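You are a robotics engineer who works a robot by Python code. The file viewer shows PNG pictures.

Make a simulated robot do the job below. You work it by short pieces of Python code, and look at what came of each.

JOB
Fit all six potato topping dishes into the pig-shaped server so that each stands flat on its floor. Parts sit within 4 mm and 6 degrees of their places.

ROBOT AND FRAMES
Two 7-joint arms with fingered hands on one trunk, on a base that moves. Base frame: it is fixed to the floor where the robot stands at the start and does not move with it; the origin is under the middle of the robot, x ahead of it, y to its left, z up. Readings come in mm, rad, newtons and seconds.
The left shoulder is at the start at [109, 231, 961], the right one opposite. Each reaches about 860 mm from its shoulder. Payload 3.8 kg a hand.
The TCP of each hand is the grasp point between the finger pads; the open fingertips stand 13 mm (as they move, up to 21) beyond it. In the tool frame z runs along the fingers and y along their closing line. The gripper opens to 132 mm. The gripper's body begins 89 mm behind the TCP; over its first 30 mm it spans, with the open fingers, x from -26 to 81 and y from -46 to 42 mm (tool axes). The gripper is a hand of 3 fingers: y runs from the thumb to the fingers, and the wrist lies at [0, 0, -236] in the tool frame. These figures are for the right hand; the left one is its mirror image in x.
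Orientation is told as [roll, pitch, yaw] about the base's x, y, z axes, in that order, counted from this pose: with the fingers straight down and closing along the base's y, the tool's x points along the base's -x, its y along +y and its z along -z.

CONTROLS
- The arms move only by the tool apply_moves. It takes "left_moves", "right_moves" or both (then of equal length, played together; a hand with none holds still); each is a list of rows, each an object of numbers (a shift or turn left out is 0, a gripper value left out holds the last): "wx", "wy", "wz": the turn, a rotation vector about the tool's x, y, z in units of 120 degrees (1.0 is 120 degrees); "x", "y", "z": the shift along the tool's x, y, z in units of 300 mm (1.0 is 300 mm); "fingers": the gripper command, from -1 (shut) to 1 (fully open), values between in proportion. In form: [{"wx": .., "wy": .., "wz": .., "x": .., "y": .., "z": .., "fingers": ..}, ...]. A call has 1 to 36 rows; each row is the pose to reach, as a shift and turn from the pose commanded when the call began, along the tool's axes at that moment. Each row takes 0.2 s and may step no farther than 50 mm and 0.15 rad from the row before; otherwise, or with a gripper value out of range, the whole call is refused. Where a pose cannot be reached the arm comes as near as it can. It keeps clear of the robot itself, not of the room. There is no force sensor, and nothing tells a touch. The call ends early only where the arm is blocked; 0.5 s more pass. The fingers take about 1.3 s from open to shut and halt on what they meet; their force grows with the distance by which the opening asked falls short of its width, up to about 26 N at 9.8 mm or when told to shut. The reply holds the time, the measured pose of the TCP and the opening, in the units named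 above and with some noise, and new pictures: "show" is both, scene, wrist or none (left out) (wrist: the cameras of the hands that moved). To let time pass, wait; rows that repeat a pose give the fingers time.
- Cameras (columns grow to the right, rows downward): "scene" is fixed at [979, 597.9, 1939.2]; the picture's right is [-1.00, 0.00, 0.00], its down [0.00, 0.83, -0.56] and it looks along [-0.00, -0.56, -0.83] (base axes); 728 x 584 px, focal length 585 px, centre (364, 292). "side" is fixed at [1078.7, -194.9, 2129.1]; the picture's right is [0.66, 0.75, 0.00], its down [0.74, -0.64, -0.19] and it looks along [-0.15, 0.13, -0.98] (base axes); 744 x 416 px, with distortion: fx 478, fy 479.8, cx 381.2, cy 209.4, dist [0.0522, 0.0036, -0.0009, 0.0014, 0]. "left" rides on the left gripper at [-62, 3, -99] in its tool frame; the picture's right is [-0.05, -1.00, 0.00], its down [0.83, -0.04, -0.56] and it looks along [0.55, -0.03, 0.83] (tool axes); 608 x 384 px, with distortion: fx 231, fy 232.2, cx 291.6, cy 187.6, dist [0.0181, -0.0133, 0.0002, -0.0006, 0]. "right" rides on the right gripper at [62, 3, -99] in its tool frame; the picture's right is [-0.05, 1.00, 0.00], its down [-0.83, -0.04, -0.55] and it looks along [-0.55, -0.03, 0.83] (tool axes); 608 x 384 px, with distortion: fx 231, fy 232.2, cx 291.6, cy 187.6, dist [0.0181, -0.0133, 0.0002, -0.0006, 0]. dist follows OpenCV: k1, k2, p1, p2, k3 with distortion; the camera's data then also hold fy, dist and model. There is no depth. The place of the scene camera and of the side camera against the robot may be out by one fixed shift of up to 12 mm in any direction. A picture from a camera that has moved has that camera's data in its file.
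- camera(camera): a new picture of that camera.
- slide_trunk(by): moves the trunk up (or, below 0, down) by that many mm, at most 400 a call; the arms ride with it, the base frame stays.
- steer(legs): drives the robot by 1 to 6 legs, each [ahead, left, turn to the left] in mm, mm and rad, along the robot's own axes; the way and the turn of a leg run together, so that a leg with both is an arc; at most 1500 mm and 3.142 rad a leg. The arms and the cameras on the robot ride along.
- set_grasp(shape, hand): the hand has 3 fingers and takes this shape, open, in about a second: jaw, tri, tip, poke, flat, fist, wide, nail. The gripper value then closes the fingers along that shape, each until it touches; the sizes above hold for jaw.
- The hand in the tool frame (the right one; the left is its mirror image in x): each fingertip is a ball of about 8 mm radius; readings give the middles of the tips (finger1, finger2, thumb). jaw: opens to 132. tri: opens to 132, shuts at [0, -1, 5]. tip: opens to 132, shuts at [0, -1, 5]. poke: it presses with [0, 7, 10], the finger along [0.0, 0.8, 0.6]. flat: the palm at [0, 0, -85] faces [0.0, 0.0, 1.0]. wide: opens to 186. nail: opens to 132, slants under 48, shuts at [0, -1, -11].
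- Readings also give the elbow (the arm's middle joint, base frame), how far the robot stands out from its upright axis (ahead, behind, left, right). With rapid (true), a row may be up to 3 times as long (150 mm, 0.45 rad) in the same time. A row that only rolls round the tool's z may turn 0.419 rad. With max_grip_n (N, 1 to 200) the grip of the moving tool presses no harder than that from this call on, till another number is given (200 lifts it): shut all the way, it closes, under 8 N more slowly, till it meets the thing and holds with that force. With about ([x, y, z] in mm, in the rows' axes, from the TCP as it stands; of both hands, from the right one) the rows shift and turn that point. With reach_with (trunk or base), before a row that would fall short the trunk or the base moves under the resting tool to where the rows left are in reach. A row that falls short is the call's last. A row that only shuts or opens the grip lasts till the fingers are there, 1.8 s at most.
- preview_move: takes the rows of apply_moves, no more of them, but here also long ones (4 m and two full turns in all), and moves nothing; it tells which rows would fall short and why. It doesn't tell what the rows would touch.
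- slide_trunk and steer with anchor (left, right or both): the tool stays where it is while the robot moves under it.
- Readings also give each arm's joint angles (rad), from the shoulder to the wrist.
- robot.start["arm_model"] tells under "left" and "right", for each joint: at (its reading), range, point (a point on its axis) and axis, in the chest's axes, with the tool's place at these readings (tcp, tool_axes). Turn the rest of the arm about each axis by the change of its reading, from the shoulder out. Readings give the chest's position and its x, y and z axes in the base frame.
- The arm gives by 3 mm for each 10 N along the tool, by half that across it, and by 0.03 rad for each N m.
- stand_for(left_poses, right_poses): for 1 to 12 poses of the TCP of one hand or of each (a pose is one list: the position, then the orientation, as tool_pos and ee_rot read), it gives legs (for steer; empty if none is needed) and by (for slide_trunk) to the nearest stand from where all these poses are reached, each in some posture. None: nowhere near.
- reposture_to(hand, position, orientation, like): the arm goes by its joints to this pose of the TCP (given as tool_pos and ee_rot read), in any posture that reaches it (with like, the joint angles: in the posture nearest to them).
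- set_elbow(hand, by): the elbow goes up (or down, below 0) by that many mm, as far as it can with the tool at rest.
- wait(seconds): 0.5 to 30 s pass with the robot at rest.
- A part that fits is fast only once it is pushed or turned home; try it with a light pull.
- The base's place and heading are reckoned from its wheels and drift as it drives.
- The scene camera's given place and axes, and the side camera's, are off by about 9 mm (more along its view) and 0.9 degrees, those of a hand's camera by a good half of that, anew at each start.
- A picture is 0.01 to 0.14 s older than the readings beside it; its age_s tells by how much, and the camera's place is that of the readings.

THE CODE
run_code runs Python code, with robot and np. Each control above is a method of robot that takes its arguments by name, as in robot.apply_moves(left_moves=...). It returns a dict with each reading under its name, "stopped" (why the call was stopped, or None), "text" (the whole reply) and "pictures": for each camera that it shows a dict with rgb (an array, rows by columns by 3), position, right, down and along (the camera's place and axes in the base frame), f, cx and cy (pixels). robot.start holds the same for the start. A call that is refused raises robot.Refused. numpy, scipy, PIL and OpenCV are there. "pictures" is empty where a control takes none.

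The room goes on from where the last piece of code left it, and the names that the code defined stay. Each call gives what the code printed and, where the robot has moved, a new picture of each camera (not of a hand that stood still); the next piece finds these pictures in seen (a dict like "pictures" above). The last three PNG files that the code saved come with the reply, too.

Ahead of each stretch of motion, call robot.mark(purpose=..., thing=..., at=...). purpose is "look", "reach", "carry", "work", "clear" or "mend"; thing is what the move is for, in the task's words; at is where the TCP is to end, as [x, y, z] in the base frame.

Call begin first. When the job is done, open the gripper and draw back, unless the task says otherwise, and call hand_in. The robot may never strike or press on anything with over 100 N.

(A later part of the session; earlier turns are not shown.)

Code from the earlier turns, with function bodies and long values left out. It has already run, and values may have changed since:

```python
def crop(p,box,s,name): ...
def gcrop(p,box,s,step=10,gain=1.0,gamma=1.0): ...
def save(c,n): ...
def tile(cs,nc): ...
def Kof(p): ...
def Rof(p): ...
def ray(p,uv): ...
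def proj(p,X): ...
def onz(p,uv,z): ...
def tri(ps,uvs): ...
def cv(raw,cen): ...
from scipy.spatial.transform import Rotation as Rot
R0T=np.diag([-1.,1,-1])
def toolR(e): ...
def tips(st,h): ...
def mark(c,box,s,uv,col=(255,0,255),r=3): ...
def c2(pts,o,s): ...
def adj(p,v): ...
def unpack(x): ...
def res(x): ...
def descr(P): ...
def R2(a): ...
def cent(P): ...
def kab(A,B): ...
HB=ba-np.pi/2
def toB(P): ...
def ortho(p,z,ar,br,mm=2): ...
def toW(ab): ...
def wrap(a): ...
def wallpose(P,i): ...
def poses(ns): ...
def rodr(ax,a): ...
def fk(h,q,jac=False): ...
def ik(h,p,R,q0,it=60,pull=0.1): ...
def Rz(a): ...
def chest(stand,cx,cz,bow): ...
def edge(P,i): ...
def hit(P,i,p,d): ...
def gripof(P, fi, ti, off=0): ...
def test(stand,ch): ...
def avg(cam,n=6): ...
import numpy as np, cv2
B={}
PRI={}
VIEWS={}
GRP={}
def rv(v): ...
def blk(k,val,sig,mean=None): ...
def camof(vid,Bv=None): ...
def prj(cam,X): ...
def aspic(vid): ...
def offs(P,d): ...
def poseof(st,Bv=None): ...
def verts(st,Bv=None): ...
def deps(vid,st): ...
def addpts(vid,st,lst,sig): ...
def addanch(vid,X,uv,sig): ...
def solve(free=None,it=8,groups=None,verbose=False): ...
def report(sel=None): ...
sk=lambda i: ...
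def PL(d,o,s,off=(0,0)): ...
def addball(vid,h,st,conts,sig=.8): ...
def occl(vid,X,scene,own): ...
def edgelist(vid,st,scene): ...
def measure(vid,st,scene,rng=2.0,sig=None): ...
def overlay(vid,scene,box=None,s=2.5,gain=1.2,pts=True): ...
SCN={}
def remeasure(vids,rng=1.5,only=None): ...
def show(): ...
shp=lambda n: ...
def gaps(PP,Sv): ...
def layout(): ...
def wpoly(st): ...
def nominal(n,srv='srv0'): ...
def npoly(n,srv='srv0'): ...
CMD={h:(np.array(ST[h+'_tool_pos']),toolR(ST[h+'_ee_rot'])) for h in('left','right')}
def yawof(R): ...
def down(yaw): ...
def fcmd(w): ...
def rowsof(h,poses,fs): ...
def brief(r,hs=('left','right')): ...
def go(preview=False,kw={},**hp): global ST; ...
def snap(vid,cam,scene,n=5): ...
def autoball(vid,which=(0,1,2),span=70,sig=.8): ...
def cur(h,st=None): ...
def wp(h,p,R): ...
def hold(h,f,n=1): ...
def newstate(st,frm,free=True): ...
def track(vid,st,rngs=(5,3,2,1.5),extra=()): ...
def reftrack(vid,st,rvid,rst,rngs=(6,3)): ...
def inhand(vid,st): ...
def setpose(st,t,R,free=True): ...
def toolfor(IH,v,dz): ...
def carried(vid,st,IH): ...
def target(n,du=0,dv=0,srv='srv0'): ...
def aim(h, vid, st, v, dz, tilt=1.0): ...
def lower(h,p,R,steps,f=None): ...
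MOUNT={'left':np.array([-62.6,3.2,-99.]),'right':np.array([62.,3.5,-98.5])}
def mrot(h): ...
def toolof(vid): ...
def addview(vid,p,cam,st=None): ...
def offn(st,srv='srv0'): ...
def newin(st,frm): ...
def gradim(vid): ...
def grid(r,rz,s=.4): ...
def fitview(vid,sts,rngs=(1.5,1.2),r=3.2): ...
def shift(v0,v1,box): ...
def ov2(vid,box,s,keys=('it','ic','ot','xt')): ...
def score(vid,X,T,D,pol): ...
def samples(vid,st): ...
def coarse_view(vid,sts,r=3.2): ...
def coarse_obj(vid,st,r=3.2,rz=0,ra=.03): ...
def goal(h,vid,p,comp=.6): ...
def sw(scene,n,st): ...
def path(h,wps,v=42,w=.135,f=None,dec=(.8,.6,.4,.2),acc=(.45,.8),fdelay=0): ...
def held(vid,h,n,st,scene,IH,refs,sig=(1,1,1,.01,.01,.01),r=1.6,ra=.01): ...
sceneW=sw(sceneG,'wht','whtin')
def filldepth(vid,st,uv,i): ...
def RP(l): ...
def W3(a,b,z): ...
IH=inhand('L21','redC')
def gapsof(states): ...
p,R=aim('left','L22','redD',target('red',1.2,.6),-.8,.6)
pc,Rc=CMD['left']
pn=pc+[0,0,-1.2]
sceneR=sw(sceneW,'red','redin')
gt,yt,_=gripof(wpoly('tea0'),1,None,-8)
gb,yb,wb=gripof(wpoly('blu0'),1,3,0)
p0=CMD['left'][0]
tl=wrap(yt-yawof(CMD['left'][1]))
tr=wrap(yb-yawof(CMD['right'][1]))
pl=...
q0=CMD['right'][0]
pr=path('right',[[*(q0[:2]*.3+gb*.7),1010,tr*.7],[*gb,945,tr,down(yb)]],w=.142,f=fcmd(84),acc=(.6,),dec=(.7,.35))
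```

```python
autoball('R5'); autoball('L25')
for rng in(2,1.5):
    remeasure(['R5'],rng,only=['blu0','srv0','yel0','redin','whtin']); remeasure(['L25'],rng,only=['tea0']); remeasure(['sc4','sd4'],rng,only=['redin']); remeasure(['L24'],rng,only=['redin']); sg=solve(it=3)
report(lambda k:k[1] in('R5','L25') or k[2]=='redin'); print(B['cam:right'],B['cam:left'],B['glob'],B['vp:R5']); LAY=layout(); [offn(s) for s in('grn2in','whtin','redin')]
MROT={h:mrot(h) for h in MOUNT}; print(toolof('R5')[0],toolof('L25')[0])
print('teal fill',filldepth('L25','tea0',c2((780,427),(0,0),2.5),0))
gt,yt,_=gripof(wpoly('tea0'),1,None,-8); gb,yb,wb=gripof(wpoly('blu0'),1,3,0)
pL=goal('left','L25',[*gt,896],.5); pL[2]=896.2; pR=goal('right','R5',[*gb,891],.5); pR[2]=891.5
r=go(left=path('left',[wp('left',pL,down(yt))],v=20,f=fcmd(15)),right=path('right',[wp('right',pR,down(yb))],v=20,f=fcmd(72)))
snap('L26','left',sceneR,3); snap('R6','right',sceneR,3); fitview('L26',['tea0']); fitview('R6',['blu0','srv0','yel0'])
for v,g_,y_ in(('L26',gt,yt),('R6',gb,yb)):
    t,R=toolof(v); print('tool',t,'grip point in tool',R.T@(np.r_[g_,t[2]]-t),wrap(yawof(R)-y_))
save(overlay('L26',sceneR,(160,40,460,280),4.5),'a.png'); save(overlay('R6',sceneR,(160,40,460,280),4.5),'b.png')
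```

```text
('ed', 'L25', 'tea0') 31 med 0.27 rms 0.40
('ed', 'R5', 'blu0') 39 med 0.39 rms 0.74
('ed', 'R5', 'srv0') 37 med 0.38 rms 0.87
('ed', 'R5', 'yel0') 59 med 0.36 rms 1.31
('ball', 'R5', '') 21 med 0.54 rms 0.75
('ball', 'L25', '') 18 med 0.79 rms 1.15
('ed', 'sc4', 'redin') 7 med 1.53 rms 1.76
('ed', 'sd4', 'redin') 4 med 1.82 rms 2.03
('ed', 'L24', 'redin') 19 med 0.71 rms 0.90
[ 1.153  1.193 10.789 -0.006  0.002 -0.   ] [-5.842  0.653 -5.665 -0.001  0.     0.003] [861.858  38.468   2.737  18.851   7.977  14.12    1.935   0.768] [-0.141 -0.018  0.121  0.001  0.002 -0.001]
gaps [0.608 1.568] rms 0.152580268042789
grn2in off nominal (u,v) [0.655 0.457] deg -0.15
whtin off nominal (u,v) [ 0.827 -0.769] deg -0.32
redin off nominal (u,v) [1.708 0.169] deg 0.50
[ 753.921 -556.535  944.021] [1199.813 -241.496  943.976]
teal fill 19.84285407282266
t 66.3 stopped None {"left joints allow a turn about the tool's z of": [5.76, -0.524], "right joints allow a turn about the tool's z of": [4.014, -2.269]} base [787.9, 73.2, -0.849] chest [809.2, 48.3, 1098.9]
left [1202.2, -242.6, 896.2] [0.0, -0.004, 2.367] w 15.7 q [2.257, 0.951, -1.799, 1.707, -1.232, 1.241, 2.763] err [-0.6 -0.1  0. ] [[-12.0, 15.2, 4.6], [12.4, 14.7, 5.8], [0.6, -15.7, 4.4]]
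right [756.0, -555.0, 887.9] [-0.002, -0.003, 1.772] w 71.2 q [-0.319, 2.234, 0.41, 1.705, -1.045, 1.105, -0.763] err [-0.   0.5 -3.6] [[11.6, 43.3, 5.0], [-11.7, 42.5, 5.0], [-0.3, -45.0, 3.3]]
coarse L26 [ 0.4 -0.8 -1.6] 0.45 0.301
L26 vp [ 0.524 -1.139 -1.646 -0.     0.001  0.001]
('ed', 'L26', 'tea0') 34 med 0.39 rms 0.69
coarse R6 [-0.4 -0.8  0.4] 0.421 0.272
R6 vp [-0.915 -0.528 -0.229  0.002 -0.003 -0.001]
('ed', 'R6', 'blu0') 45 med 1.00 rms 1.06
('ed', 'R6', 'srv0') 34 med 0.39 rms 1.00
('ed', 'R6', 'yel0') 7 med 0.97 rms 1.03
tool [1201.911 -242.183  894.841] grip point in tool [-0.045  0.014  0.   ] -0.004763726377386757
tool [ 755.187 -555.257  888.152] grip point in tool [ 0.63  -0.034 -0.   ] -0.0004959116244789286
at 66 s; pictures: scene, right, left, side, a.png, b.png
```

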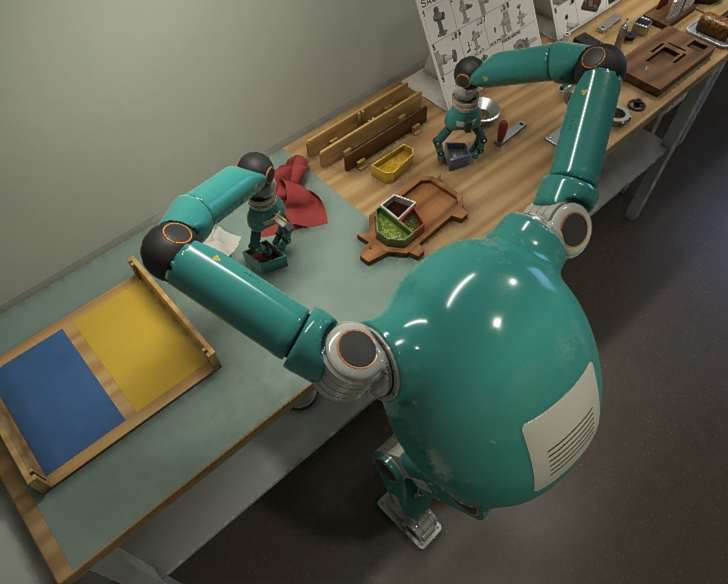

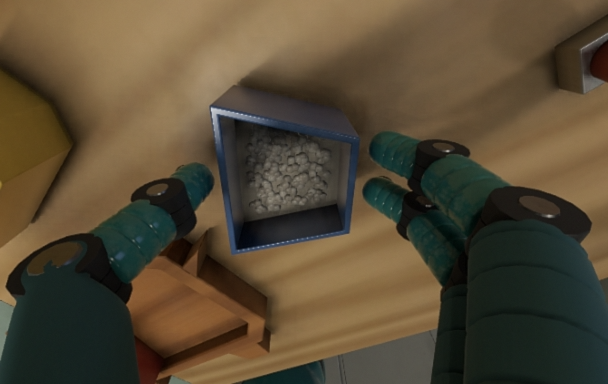

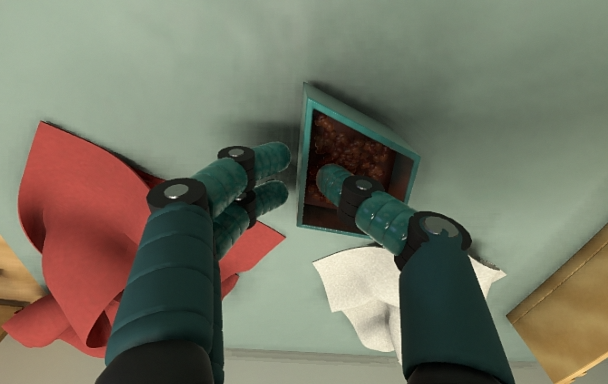

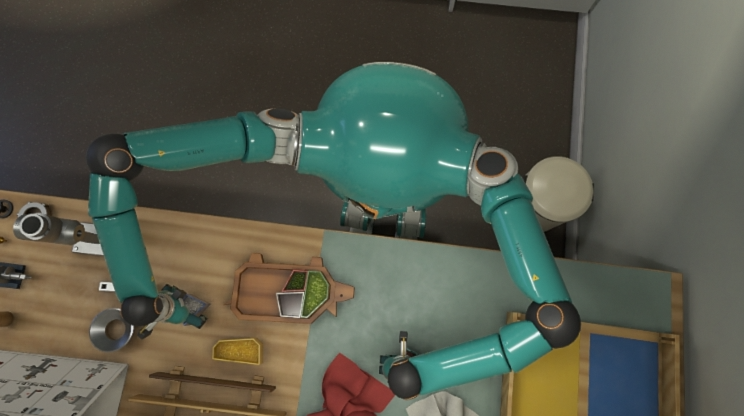

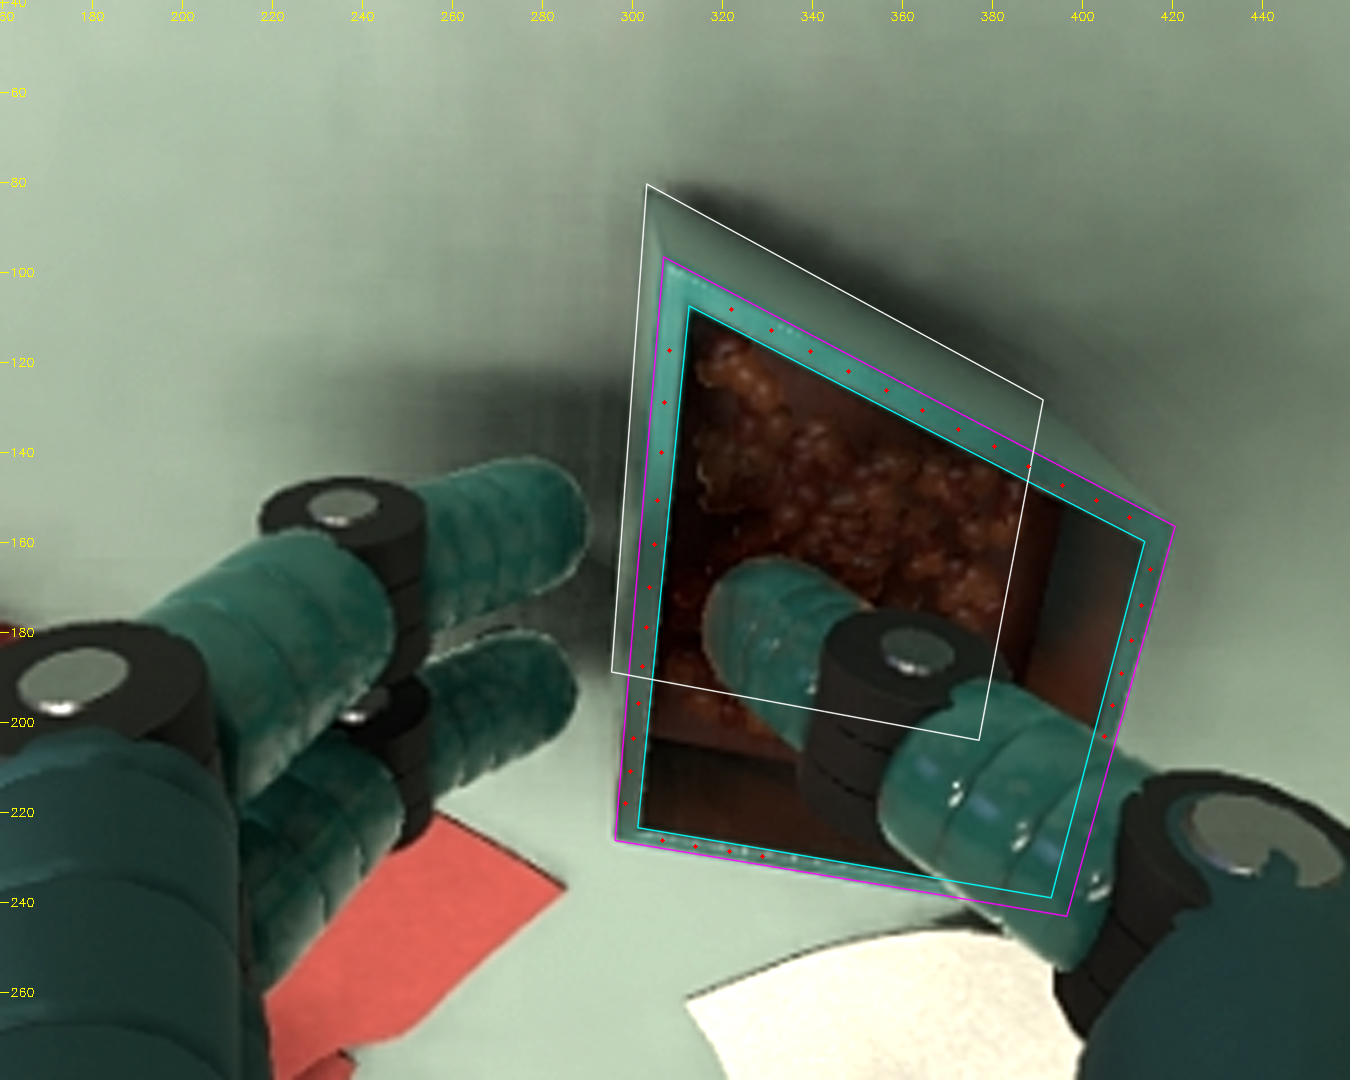

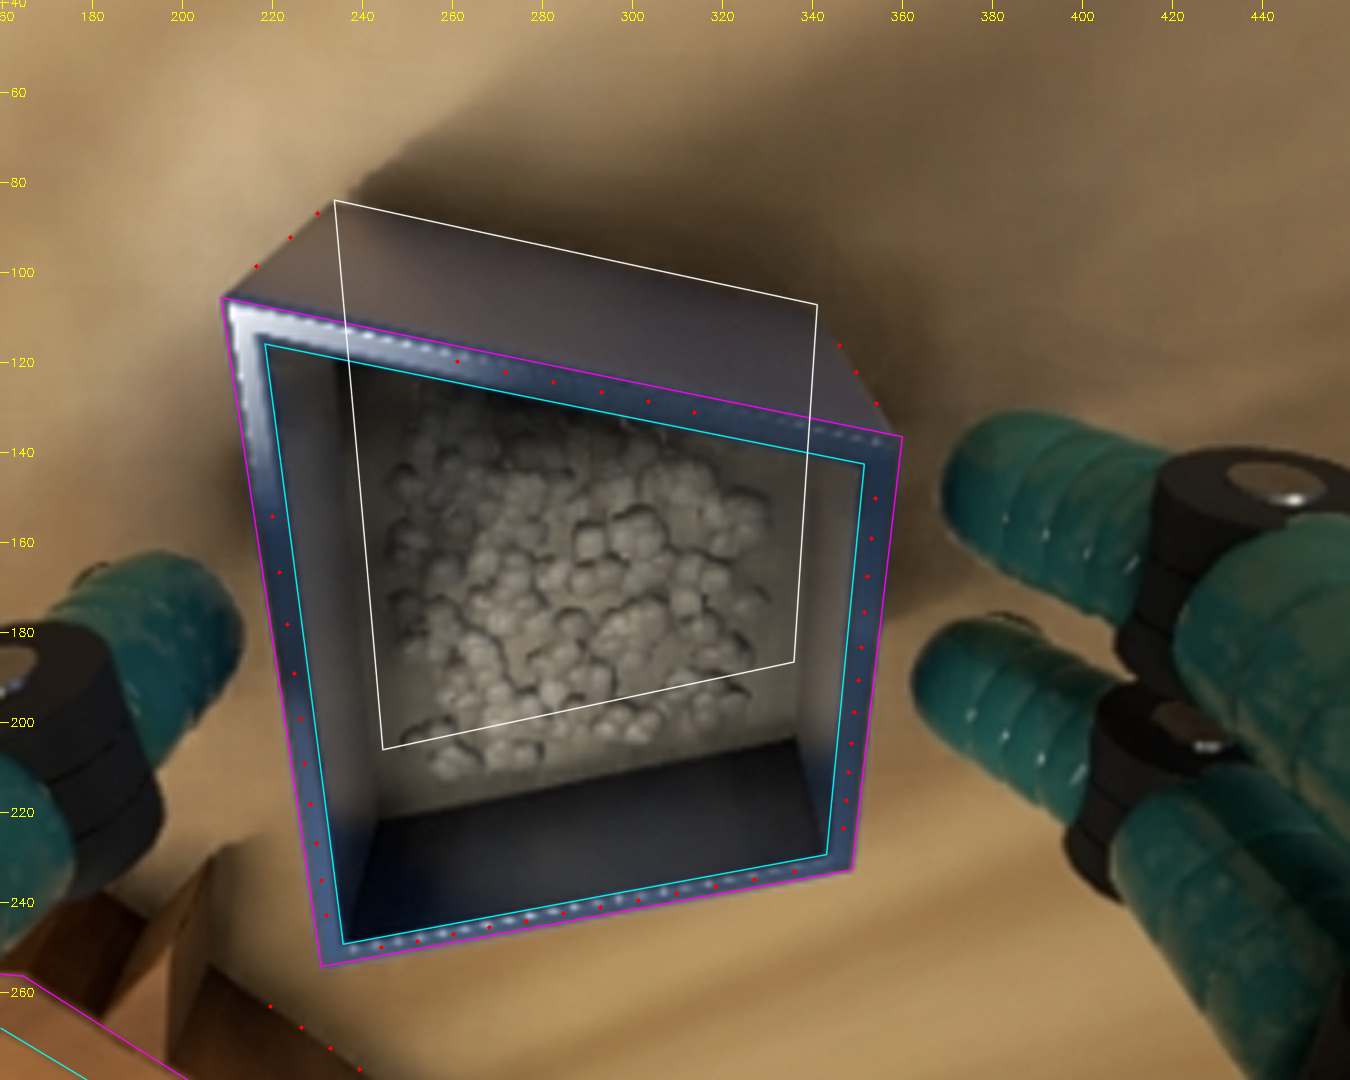

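```python
r=go(left=hold('left',-1.),right=hold('right',-1.),kw=dict(max_grip_n=21))
autoball('R6')
for rng in(1.5,1.2): remeasure(['R6','R5'],rng,only=['blu0','srv0','yel0']); remeasure(['L26'],rng,only=['tea0']); sg=solve(it=3)
report(lambda k:k[1] in('R6','L26')); LAY=layout(); descr(shp('blu')); descr(shp('tea'))
def grasped(vid,h,n,pre,scene):
    st=n+'A'; newstate(st,n+'0'); PRI['pose:'+st]=(PRI['pose:'+st][0],np.array([5,5,1,.015,.015,.1])); snap(vid,h,sw(scene,n,st),4)
    B['vp:'+vid]=B['vp:'+pre]+np.r_[VIEWS[pre]['position']-VIEWS[vid]['position'],0,0,0]
    coarse_obj(vid,st,3.2,.8); track(vid,st,(1.5,1.2)); GRP.pop(('ed',vid,st)); print(B['pose:'+n+'0']); return inhand(vid,st)
IHb=grasped('R7','right','blu','R6',sceneR); IHt=grasped('L27','left','tea','L26',sceneR); print(IHb,IHt)
save(overlay('L27',SCN['L27'],(160,40,460,280),4.5),'a.png'); save(overlay('R7',SCN['R7'],(160,40,460,280),4.5),'b.png')
pt,Rt=toolfor(IHb,target('blu',-8,3),22); p0=CMD['right'][0]; turn=wrap(yawof(Rt)-yawof(CMD['right'][1])); print(pt,turn,Rot.from_matrix(Rt@R0T).as_euler('xyz'))
pl=path('right',[[p0[0],p0[1],915,0],[*(p0[:2]*.7+pt[:2]*.3),940,turn*.35],[*(p0[:2]*.15+pt[:2]*.85),935,turn*.95],[*pt,turn,Rt]],v=30,w=.13); r=go(True,right=pl)
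```

```text
t 67.9 stopped None {"left joints allow a turn about the tool's z of": [5.76, -0.524], "right joints allow a turn about the tool's z of": [4.014, -2.269]} base [787.9, 73.2, -0.849] chest [809.3, 48.2, 1098.9]
left [1202.2, -242.7, 896.1] [0.002, -0.004, 2.367] w 0.4 q [2.257, 0.951, -1.799, 1.709, -1.232, 1.239, 2.763] err [-0.6 -0.2 -0.1] [[-11.5, 7.1, 4.9], [11.9, 6.1, 3.8], [-0.1, -7.6, 2.6]]
right [756.0, -555.2, 887.9] [-0.004, -0.001, 1.772] w 48.2 q [-0.319, 2.232, 0.408, 1.705, -1.047, 1.105, -0.761] err [-0.   0.3 -3.6] [[11.9, 31.5, 5.2], [-12.5, 32.0, 4.6], [-0.2, -32.6, 3.9]]
('ed', 'L26', 'tea0') 34 med 0.27 rms 0.67
('ed', 'R6', 'blu0') 45 med 0.39 rms 0.47
('ed', 'R6', 'srv0') 34 med 0.32 rms 0.68
('ed', 'R6', 'yel0') 7 med 0.70 rms 0.76
('ball', 'R6', '') 14 med 1.27 rms 1.51
gaps [0.635 1.565] rms 0.138503862195939
 len [51.713 46.31  58.574 71.858] 
 ang [ 80.794 105.209 101.409  72.587] 
 dir [175.492 100.701  22.111 -85.302] area -3164
 len [62.46  71.104 60.545 57.645] 
 ang [ 74.66   99.353  66.725 119.262] 
 dir [-143.89   135.463   22.188  -38.55 ] area -3713
coarse bluA [-0.4  0.4  0. ] 0.01 0.435 0.278
track bluA 31 med 0.26 [ 757.258 -554.895    0.805    0.008   -0.003    0.03 ] sd [0.136 0.131 0.11  0.002 0.005 0.003]
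[ 757.433 -555.257    0.629    0.001   -0.       0.022]
coarse teaA [ 0.4 -0.4  0. ] -0.01 0.438 0.291
track teaA 24 med 0.07 [1221.505 -223.716    0.272    0.      -0.002   -0.008] sd [0.509 0.163 0.284 0.004 0.009 0.002]
[1221.055 -223.499    0.095    0.       0.       0.004]
(array([ 0.042, -1.478, 25.672]), array([[ 0.171, -0.985,  0.007],
       [-0.985, -0.171, -0.002],
       [ 0.003, -0.007, -1.   ]])) (array([  1.209, -27.063,  33.002]), array([[ 0.718, -0.696, -0.004],
       [-0.696, -0.718,  0.005],
       [-0.006, -0.   , -1.   ]]))
[ 868.494 -407.377  917.47 ] -0.8858752702868289 [-0.002  0.007  0.887]
12 every row is in reach
right fingertips at the last pose, as now bent (base frame): [[836.0, -397.0, 912.0], [851.0, -378.0, 912.0], [894.0, -429.0, 913.0]]
at 68 s; pictures: scene, right, left, side, a.png, b.png
```

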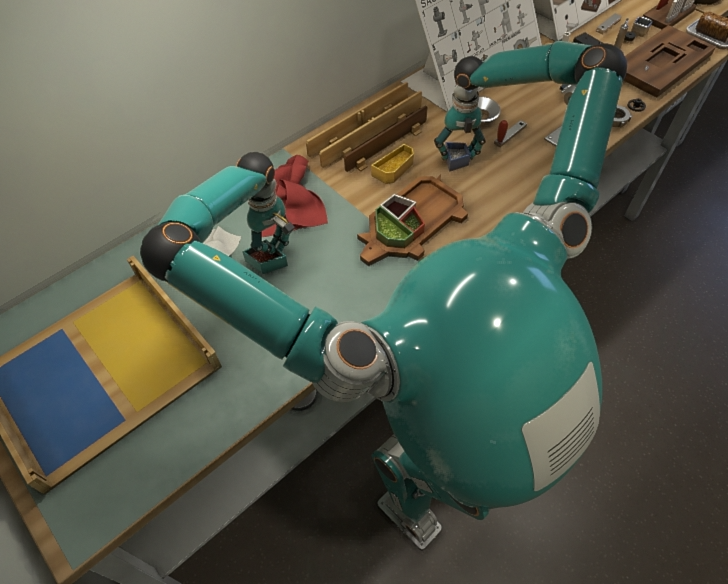

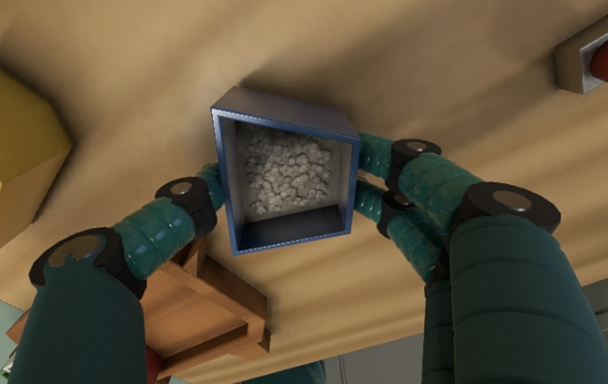

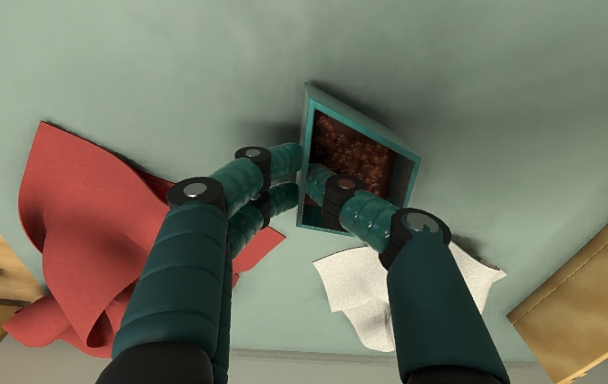

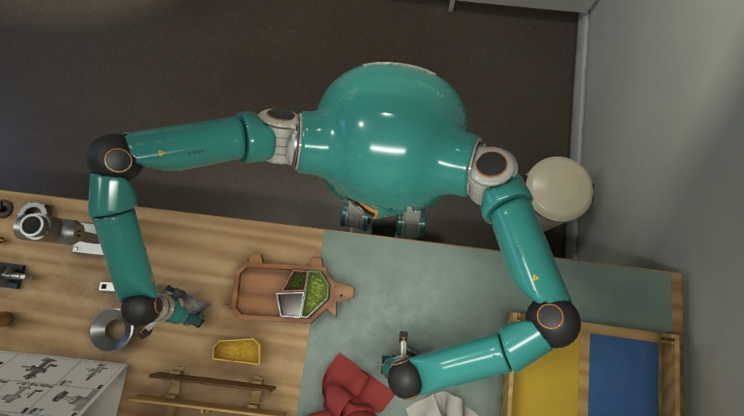

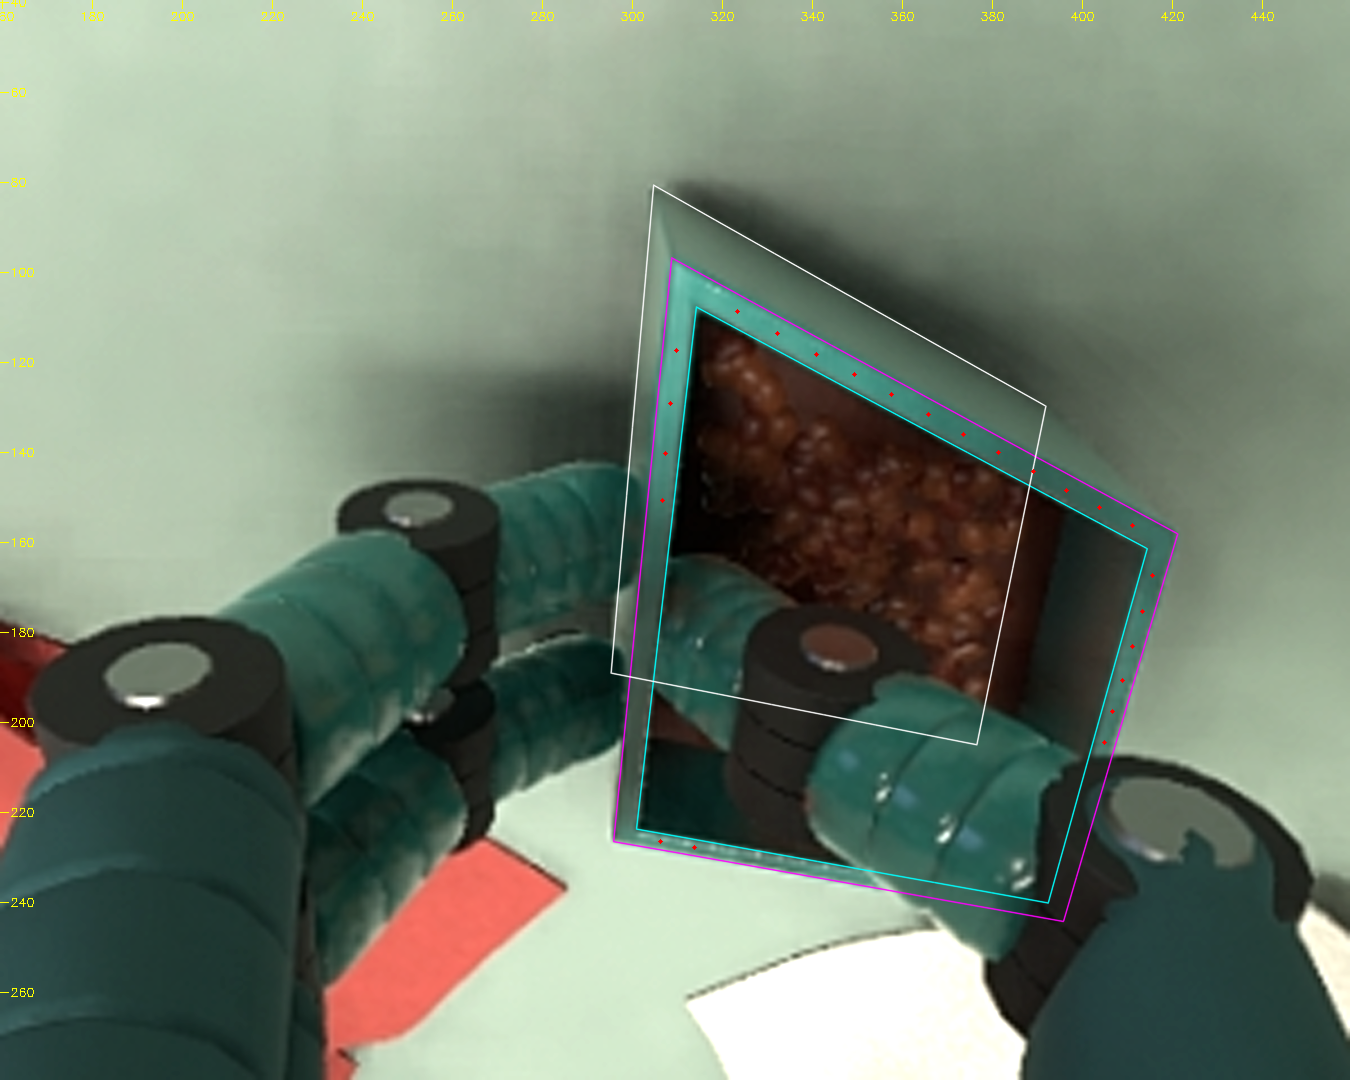

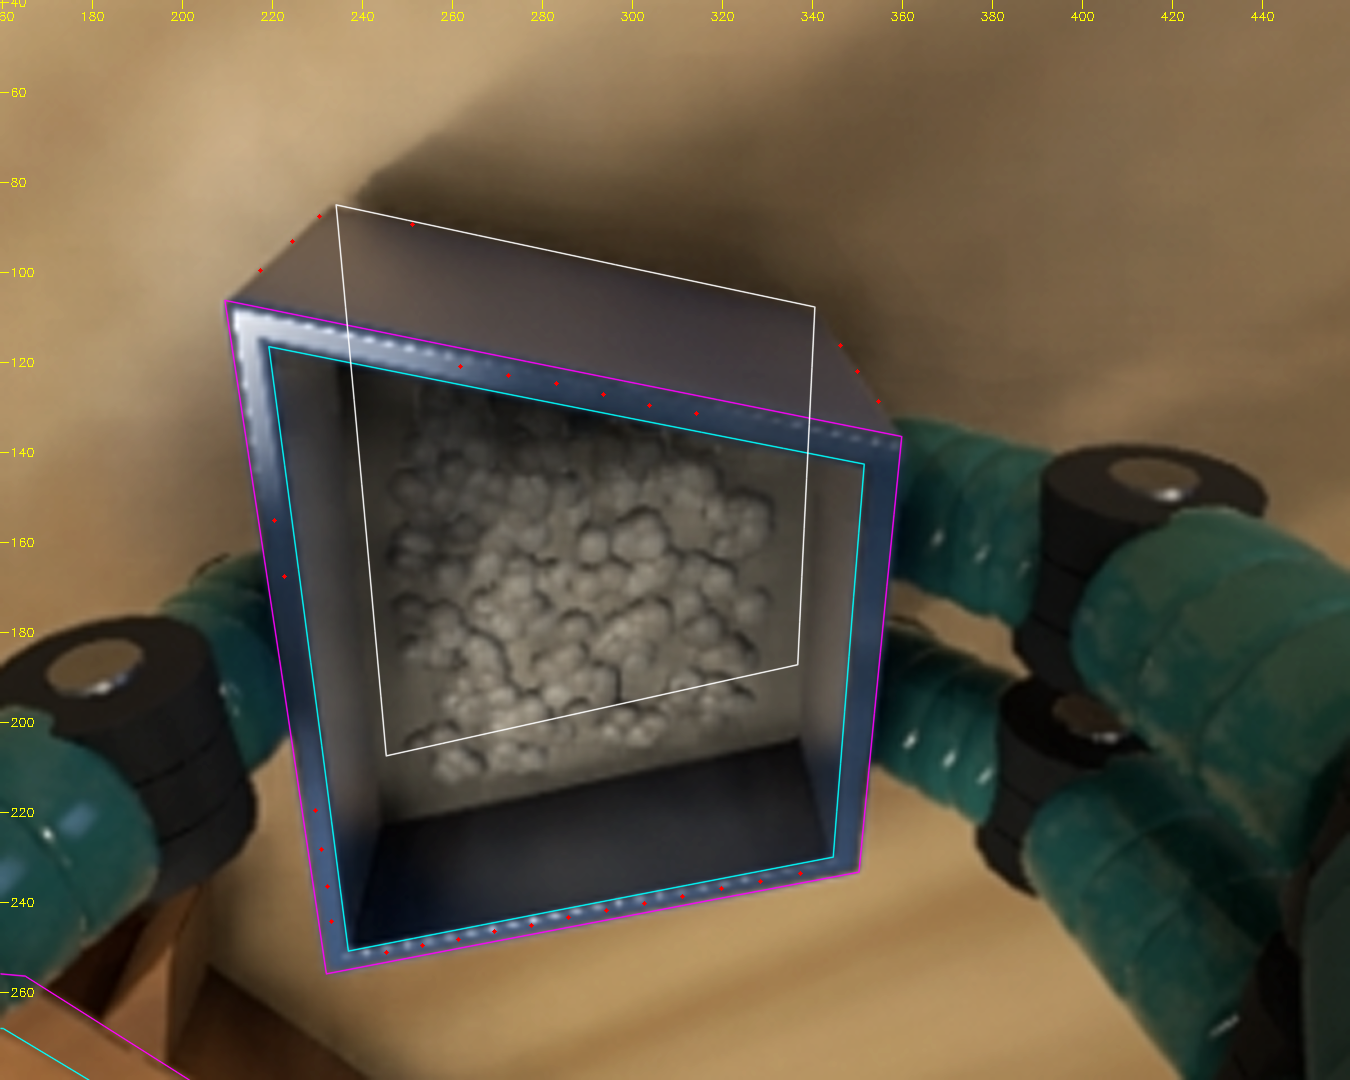

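```python
pe,_=toolfor(IHb,nominal('blu'),0); robot.mark(purpose="carry",thing="blue topping dish",at=[float(x) for x in pe])
r=go(right=pl)
held('R8','right','blu','bluB',sw(sceneR,'tea','teaA'),IHb,['srv0','grn2in','whtin','redin'],r=.8); gapsof({'wht':'whtin','blu':'bluB'})
```

```text
t 70.8 stopped None {"right joints allow a turn about the tool's z of": [2.269, -3.665]} base [787.9, 73.2, -0.849] chest [808.3, 49.3, 1101.1]
right [868.2, -406.6, 915.9] [-0.005, 0.002, 0.889] w 48.1 q [-0.349, 2.433, 0.721, 2.053, -1.08, 1.077, 0.705] err [-0.3  0.8 -1.6] [[11.9, 31.5, 5.2], [-12.5, 32.0, 4.6], [-0.2, -32.6, 3.9]]
coarse R8 [ 0.4  0.  -0.4] 0.493 0.359
R8 vp [ 0.537 -0.02  -1.06   0.     0.002 -0.001]
('ed', 'R8', 'srv0') 40 med 0.73 rms 0.92
('ed', 'R8', 'grn2in') 25 med 1.25 rms 1.37
('ed', 'R8', 'whtin') 21 med 0.62 rms 0.69
('ed', 'R8', 'redin') 11 med 0.88 rms 1.10
pred [ 868.993 -407.174   27.797   -0.001   -0.002   -0.856]
coarse bluB [0.4 0.  0. ] 0.0 0.446 0.38
track bluB 35 med 0.46 [ 869.371 -407.123   27.634    0.001   -0.007   -0.855] sd [0.09  0.143 0.089 0.006 0.004 0.003]
tool [ 867.893 -406.001  915.147] cmd [ 868.494 -407.377  917.47 ] over floor 19.5
bluB off nominal (u,v) [-7.12  4.09] deg 0.04
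 wall ('blu', 3, 7) [4.7 4.9]
 wall ('wht', 0, 7) [-0.3 -0. ]
 pair ('blu', 2, 'wht', 1) [8.  7.5]
at 71 s; pictures: scene, right, side, a.png
```

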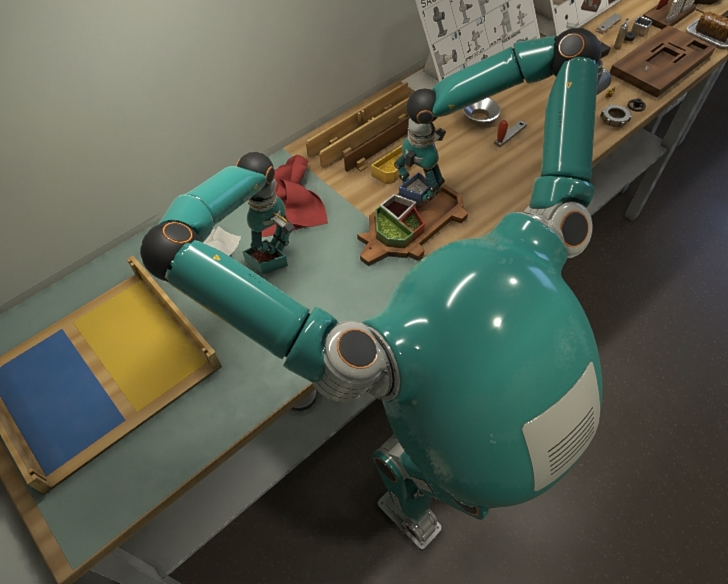

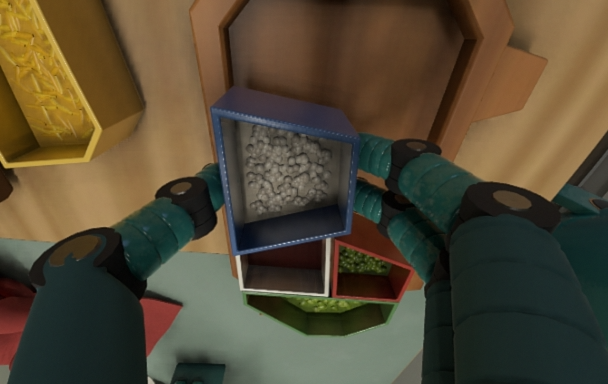

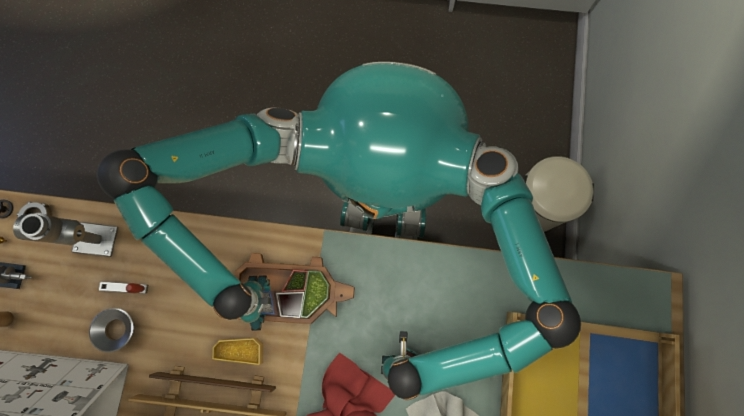

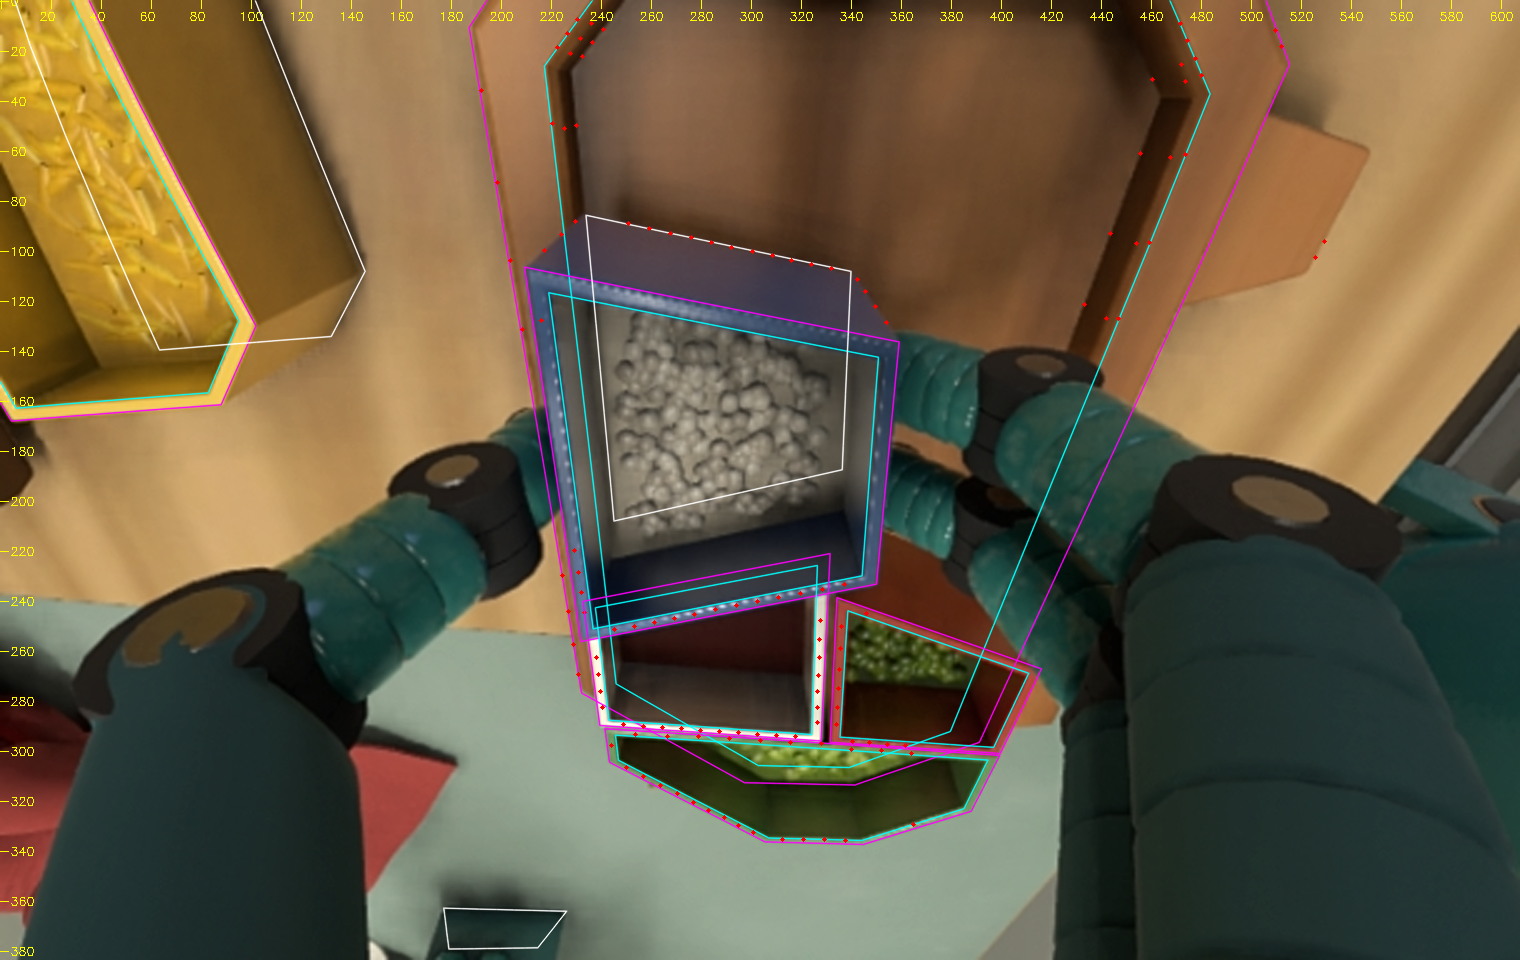

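```python
IHb=inhand('R8','bluB'); remeasure(['R8'],1.5,only=['yel0']); sg=solve(it=3); LAY=layout(); carried('R8','bluB',IHb); offn('bluB')
p,R=aim('right','R8','bluB',target('blu',1.3,-1.0),0.2,.7)
r=go(right=lower('right',p,R,[(.05,.3),(.2,.6),(.5,.8),(.8,.88),(1,.92),(1,1)]))
held('R9','right','blu','bluC',sw(sceneR,'tea','teaA'),IHb,['srv0','grn2in','whtin','redin','yel0'],r=.8); gapsof({'wht':'whtin','blu':'bluC'})
save(gcrop(VIEWS['R9'],(180,40,440,340),4.5,gain=1.8,gamma=.8),'b.png')
```

```text
gaps [0.619 1.656] rms 0.13157381596530518
bluB off nominal (u,v) [-7.208  4.128] deg 0.11
shift [  9.747   2.55  -19.547] turn [-0.001  0.005 -0.002]
t 72.4 stopped None {"right joints allow a turn about the tool's z of": [2.269, -3.84]} base [787.9, 73.2, -0.849] chest [808.4, 49.7, 1099.0]
right [877.4, -403.8, 896.6] [0.003, 0.008, 0.889] w 48.1 q [-0.492, 2.442, 0.843, 2.032, -1.147, 1.086, 0.757] err [-0.8  1.  -1.3] [[11.9, 31.5, 5.2], [-12.5, 32.0, 4.6], [-0.2, -32.6, 3.9]]
coarse R9 [-0.8  0.  -1.2] 0.487 0.331
R9 vp [-0.422 -0.114 -1.496  0.001  0.002  0.001]
('ed', 'R9', 'srv0') 28 med 0.38 rms 0.77
('ed', 'R9', 'grn2in') 25 med 0.87 rms 1.40
('ed', 'R9', 'whtin') 28 med 0.32 rms 0.46
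('ed', 'R9', 'redin') 9 med 0.70 rms 0.54
('ed', 'R9', 'yel0') 23 med 0.40 rms 0.85
pred [ 878.552 -404.778    8.631    0.003    0.001   -0.854]
coarse bluC [0. 0. 0.] 0.0 0.432 0.372
track bluC 21 med 0.15 [ 878.553 -404.619    8.283    0.009    0.004   -0.851] sd [0.119 0.198 0.13  0.008 0.004 0.003]
tool [ 877.283 -403.718  896.182] cmd [ 878.241 -404.827  897.923] over floor 0.1
bluC off nominal (u,v) [ 1.185 -0.756] deg 0.27
 wall ('blu', 3, 7) [-0.1 -0.2]
 wall ('wht', 0, 7) [-0.3 -0. ]
 pair ('blu', 2, 'wht', 1) [1.7 1. ]
at 72 s; pictures: scene, right, side, a.png, b.png
```

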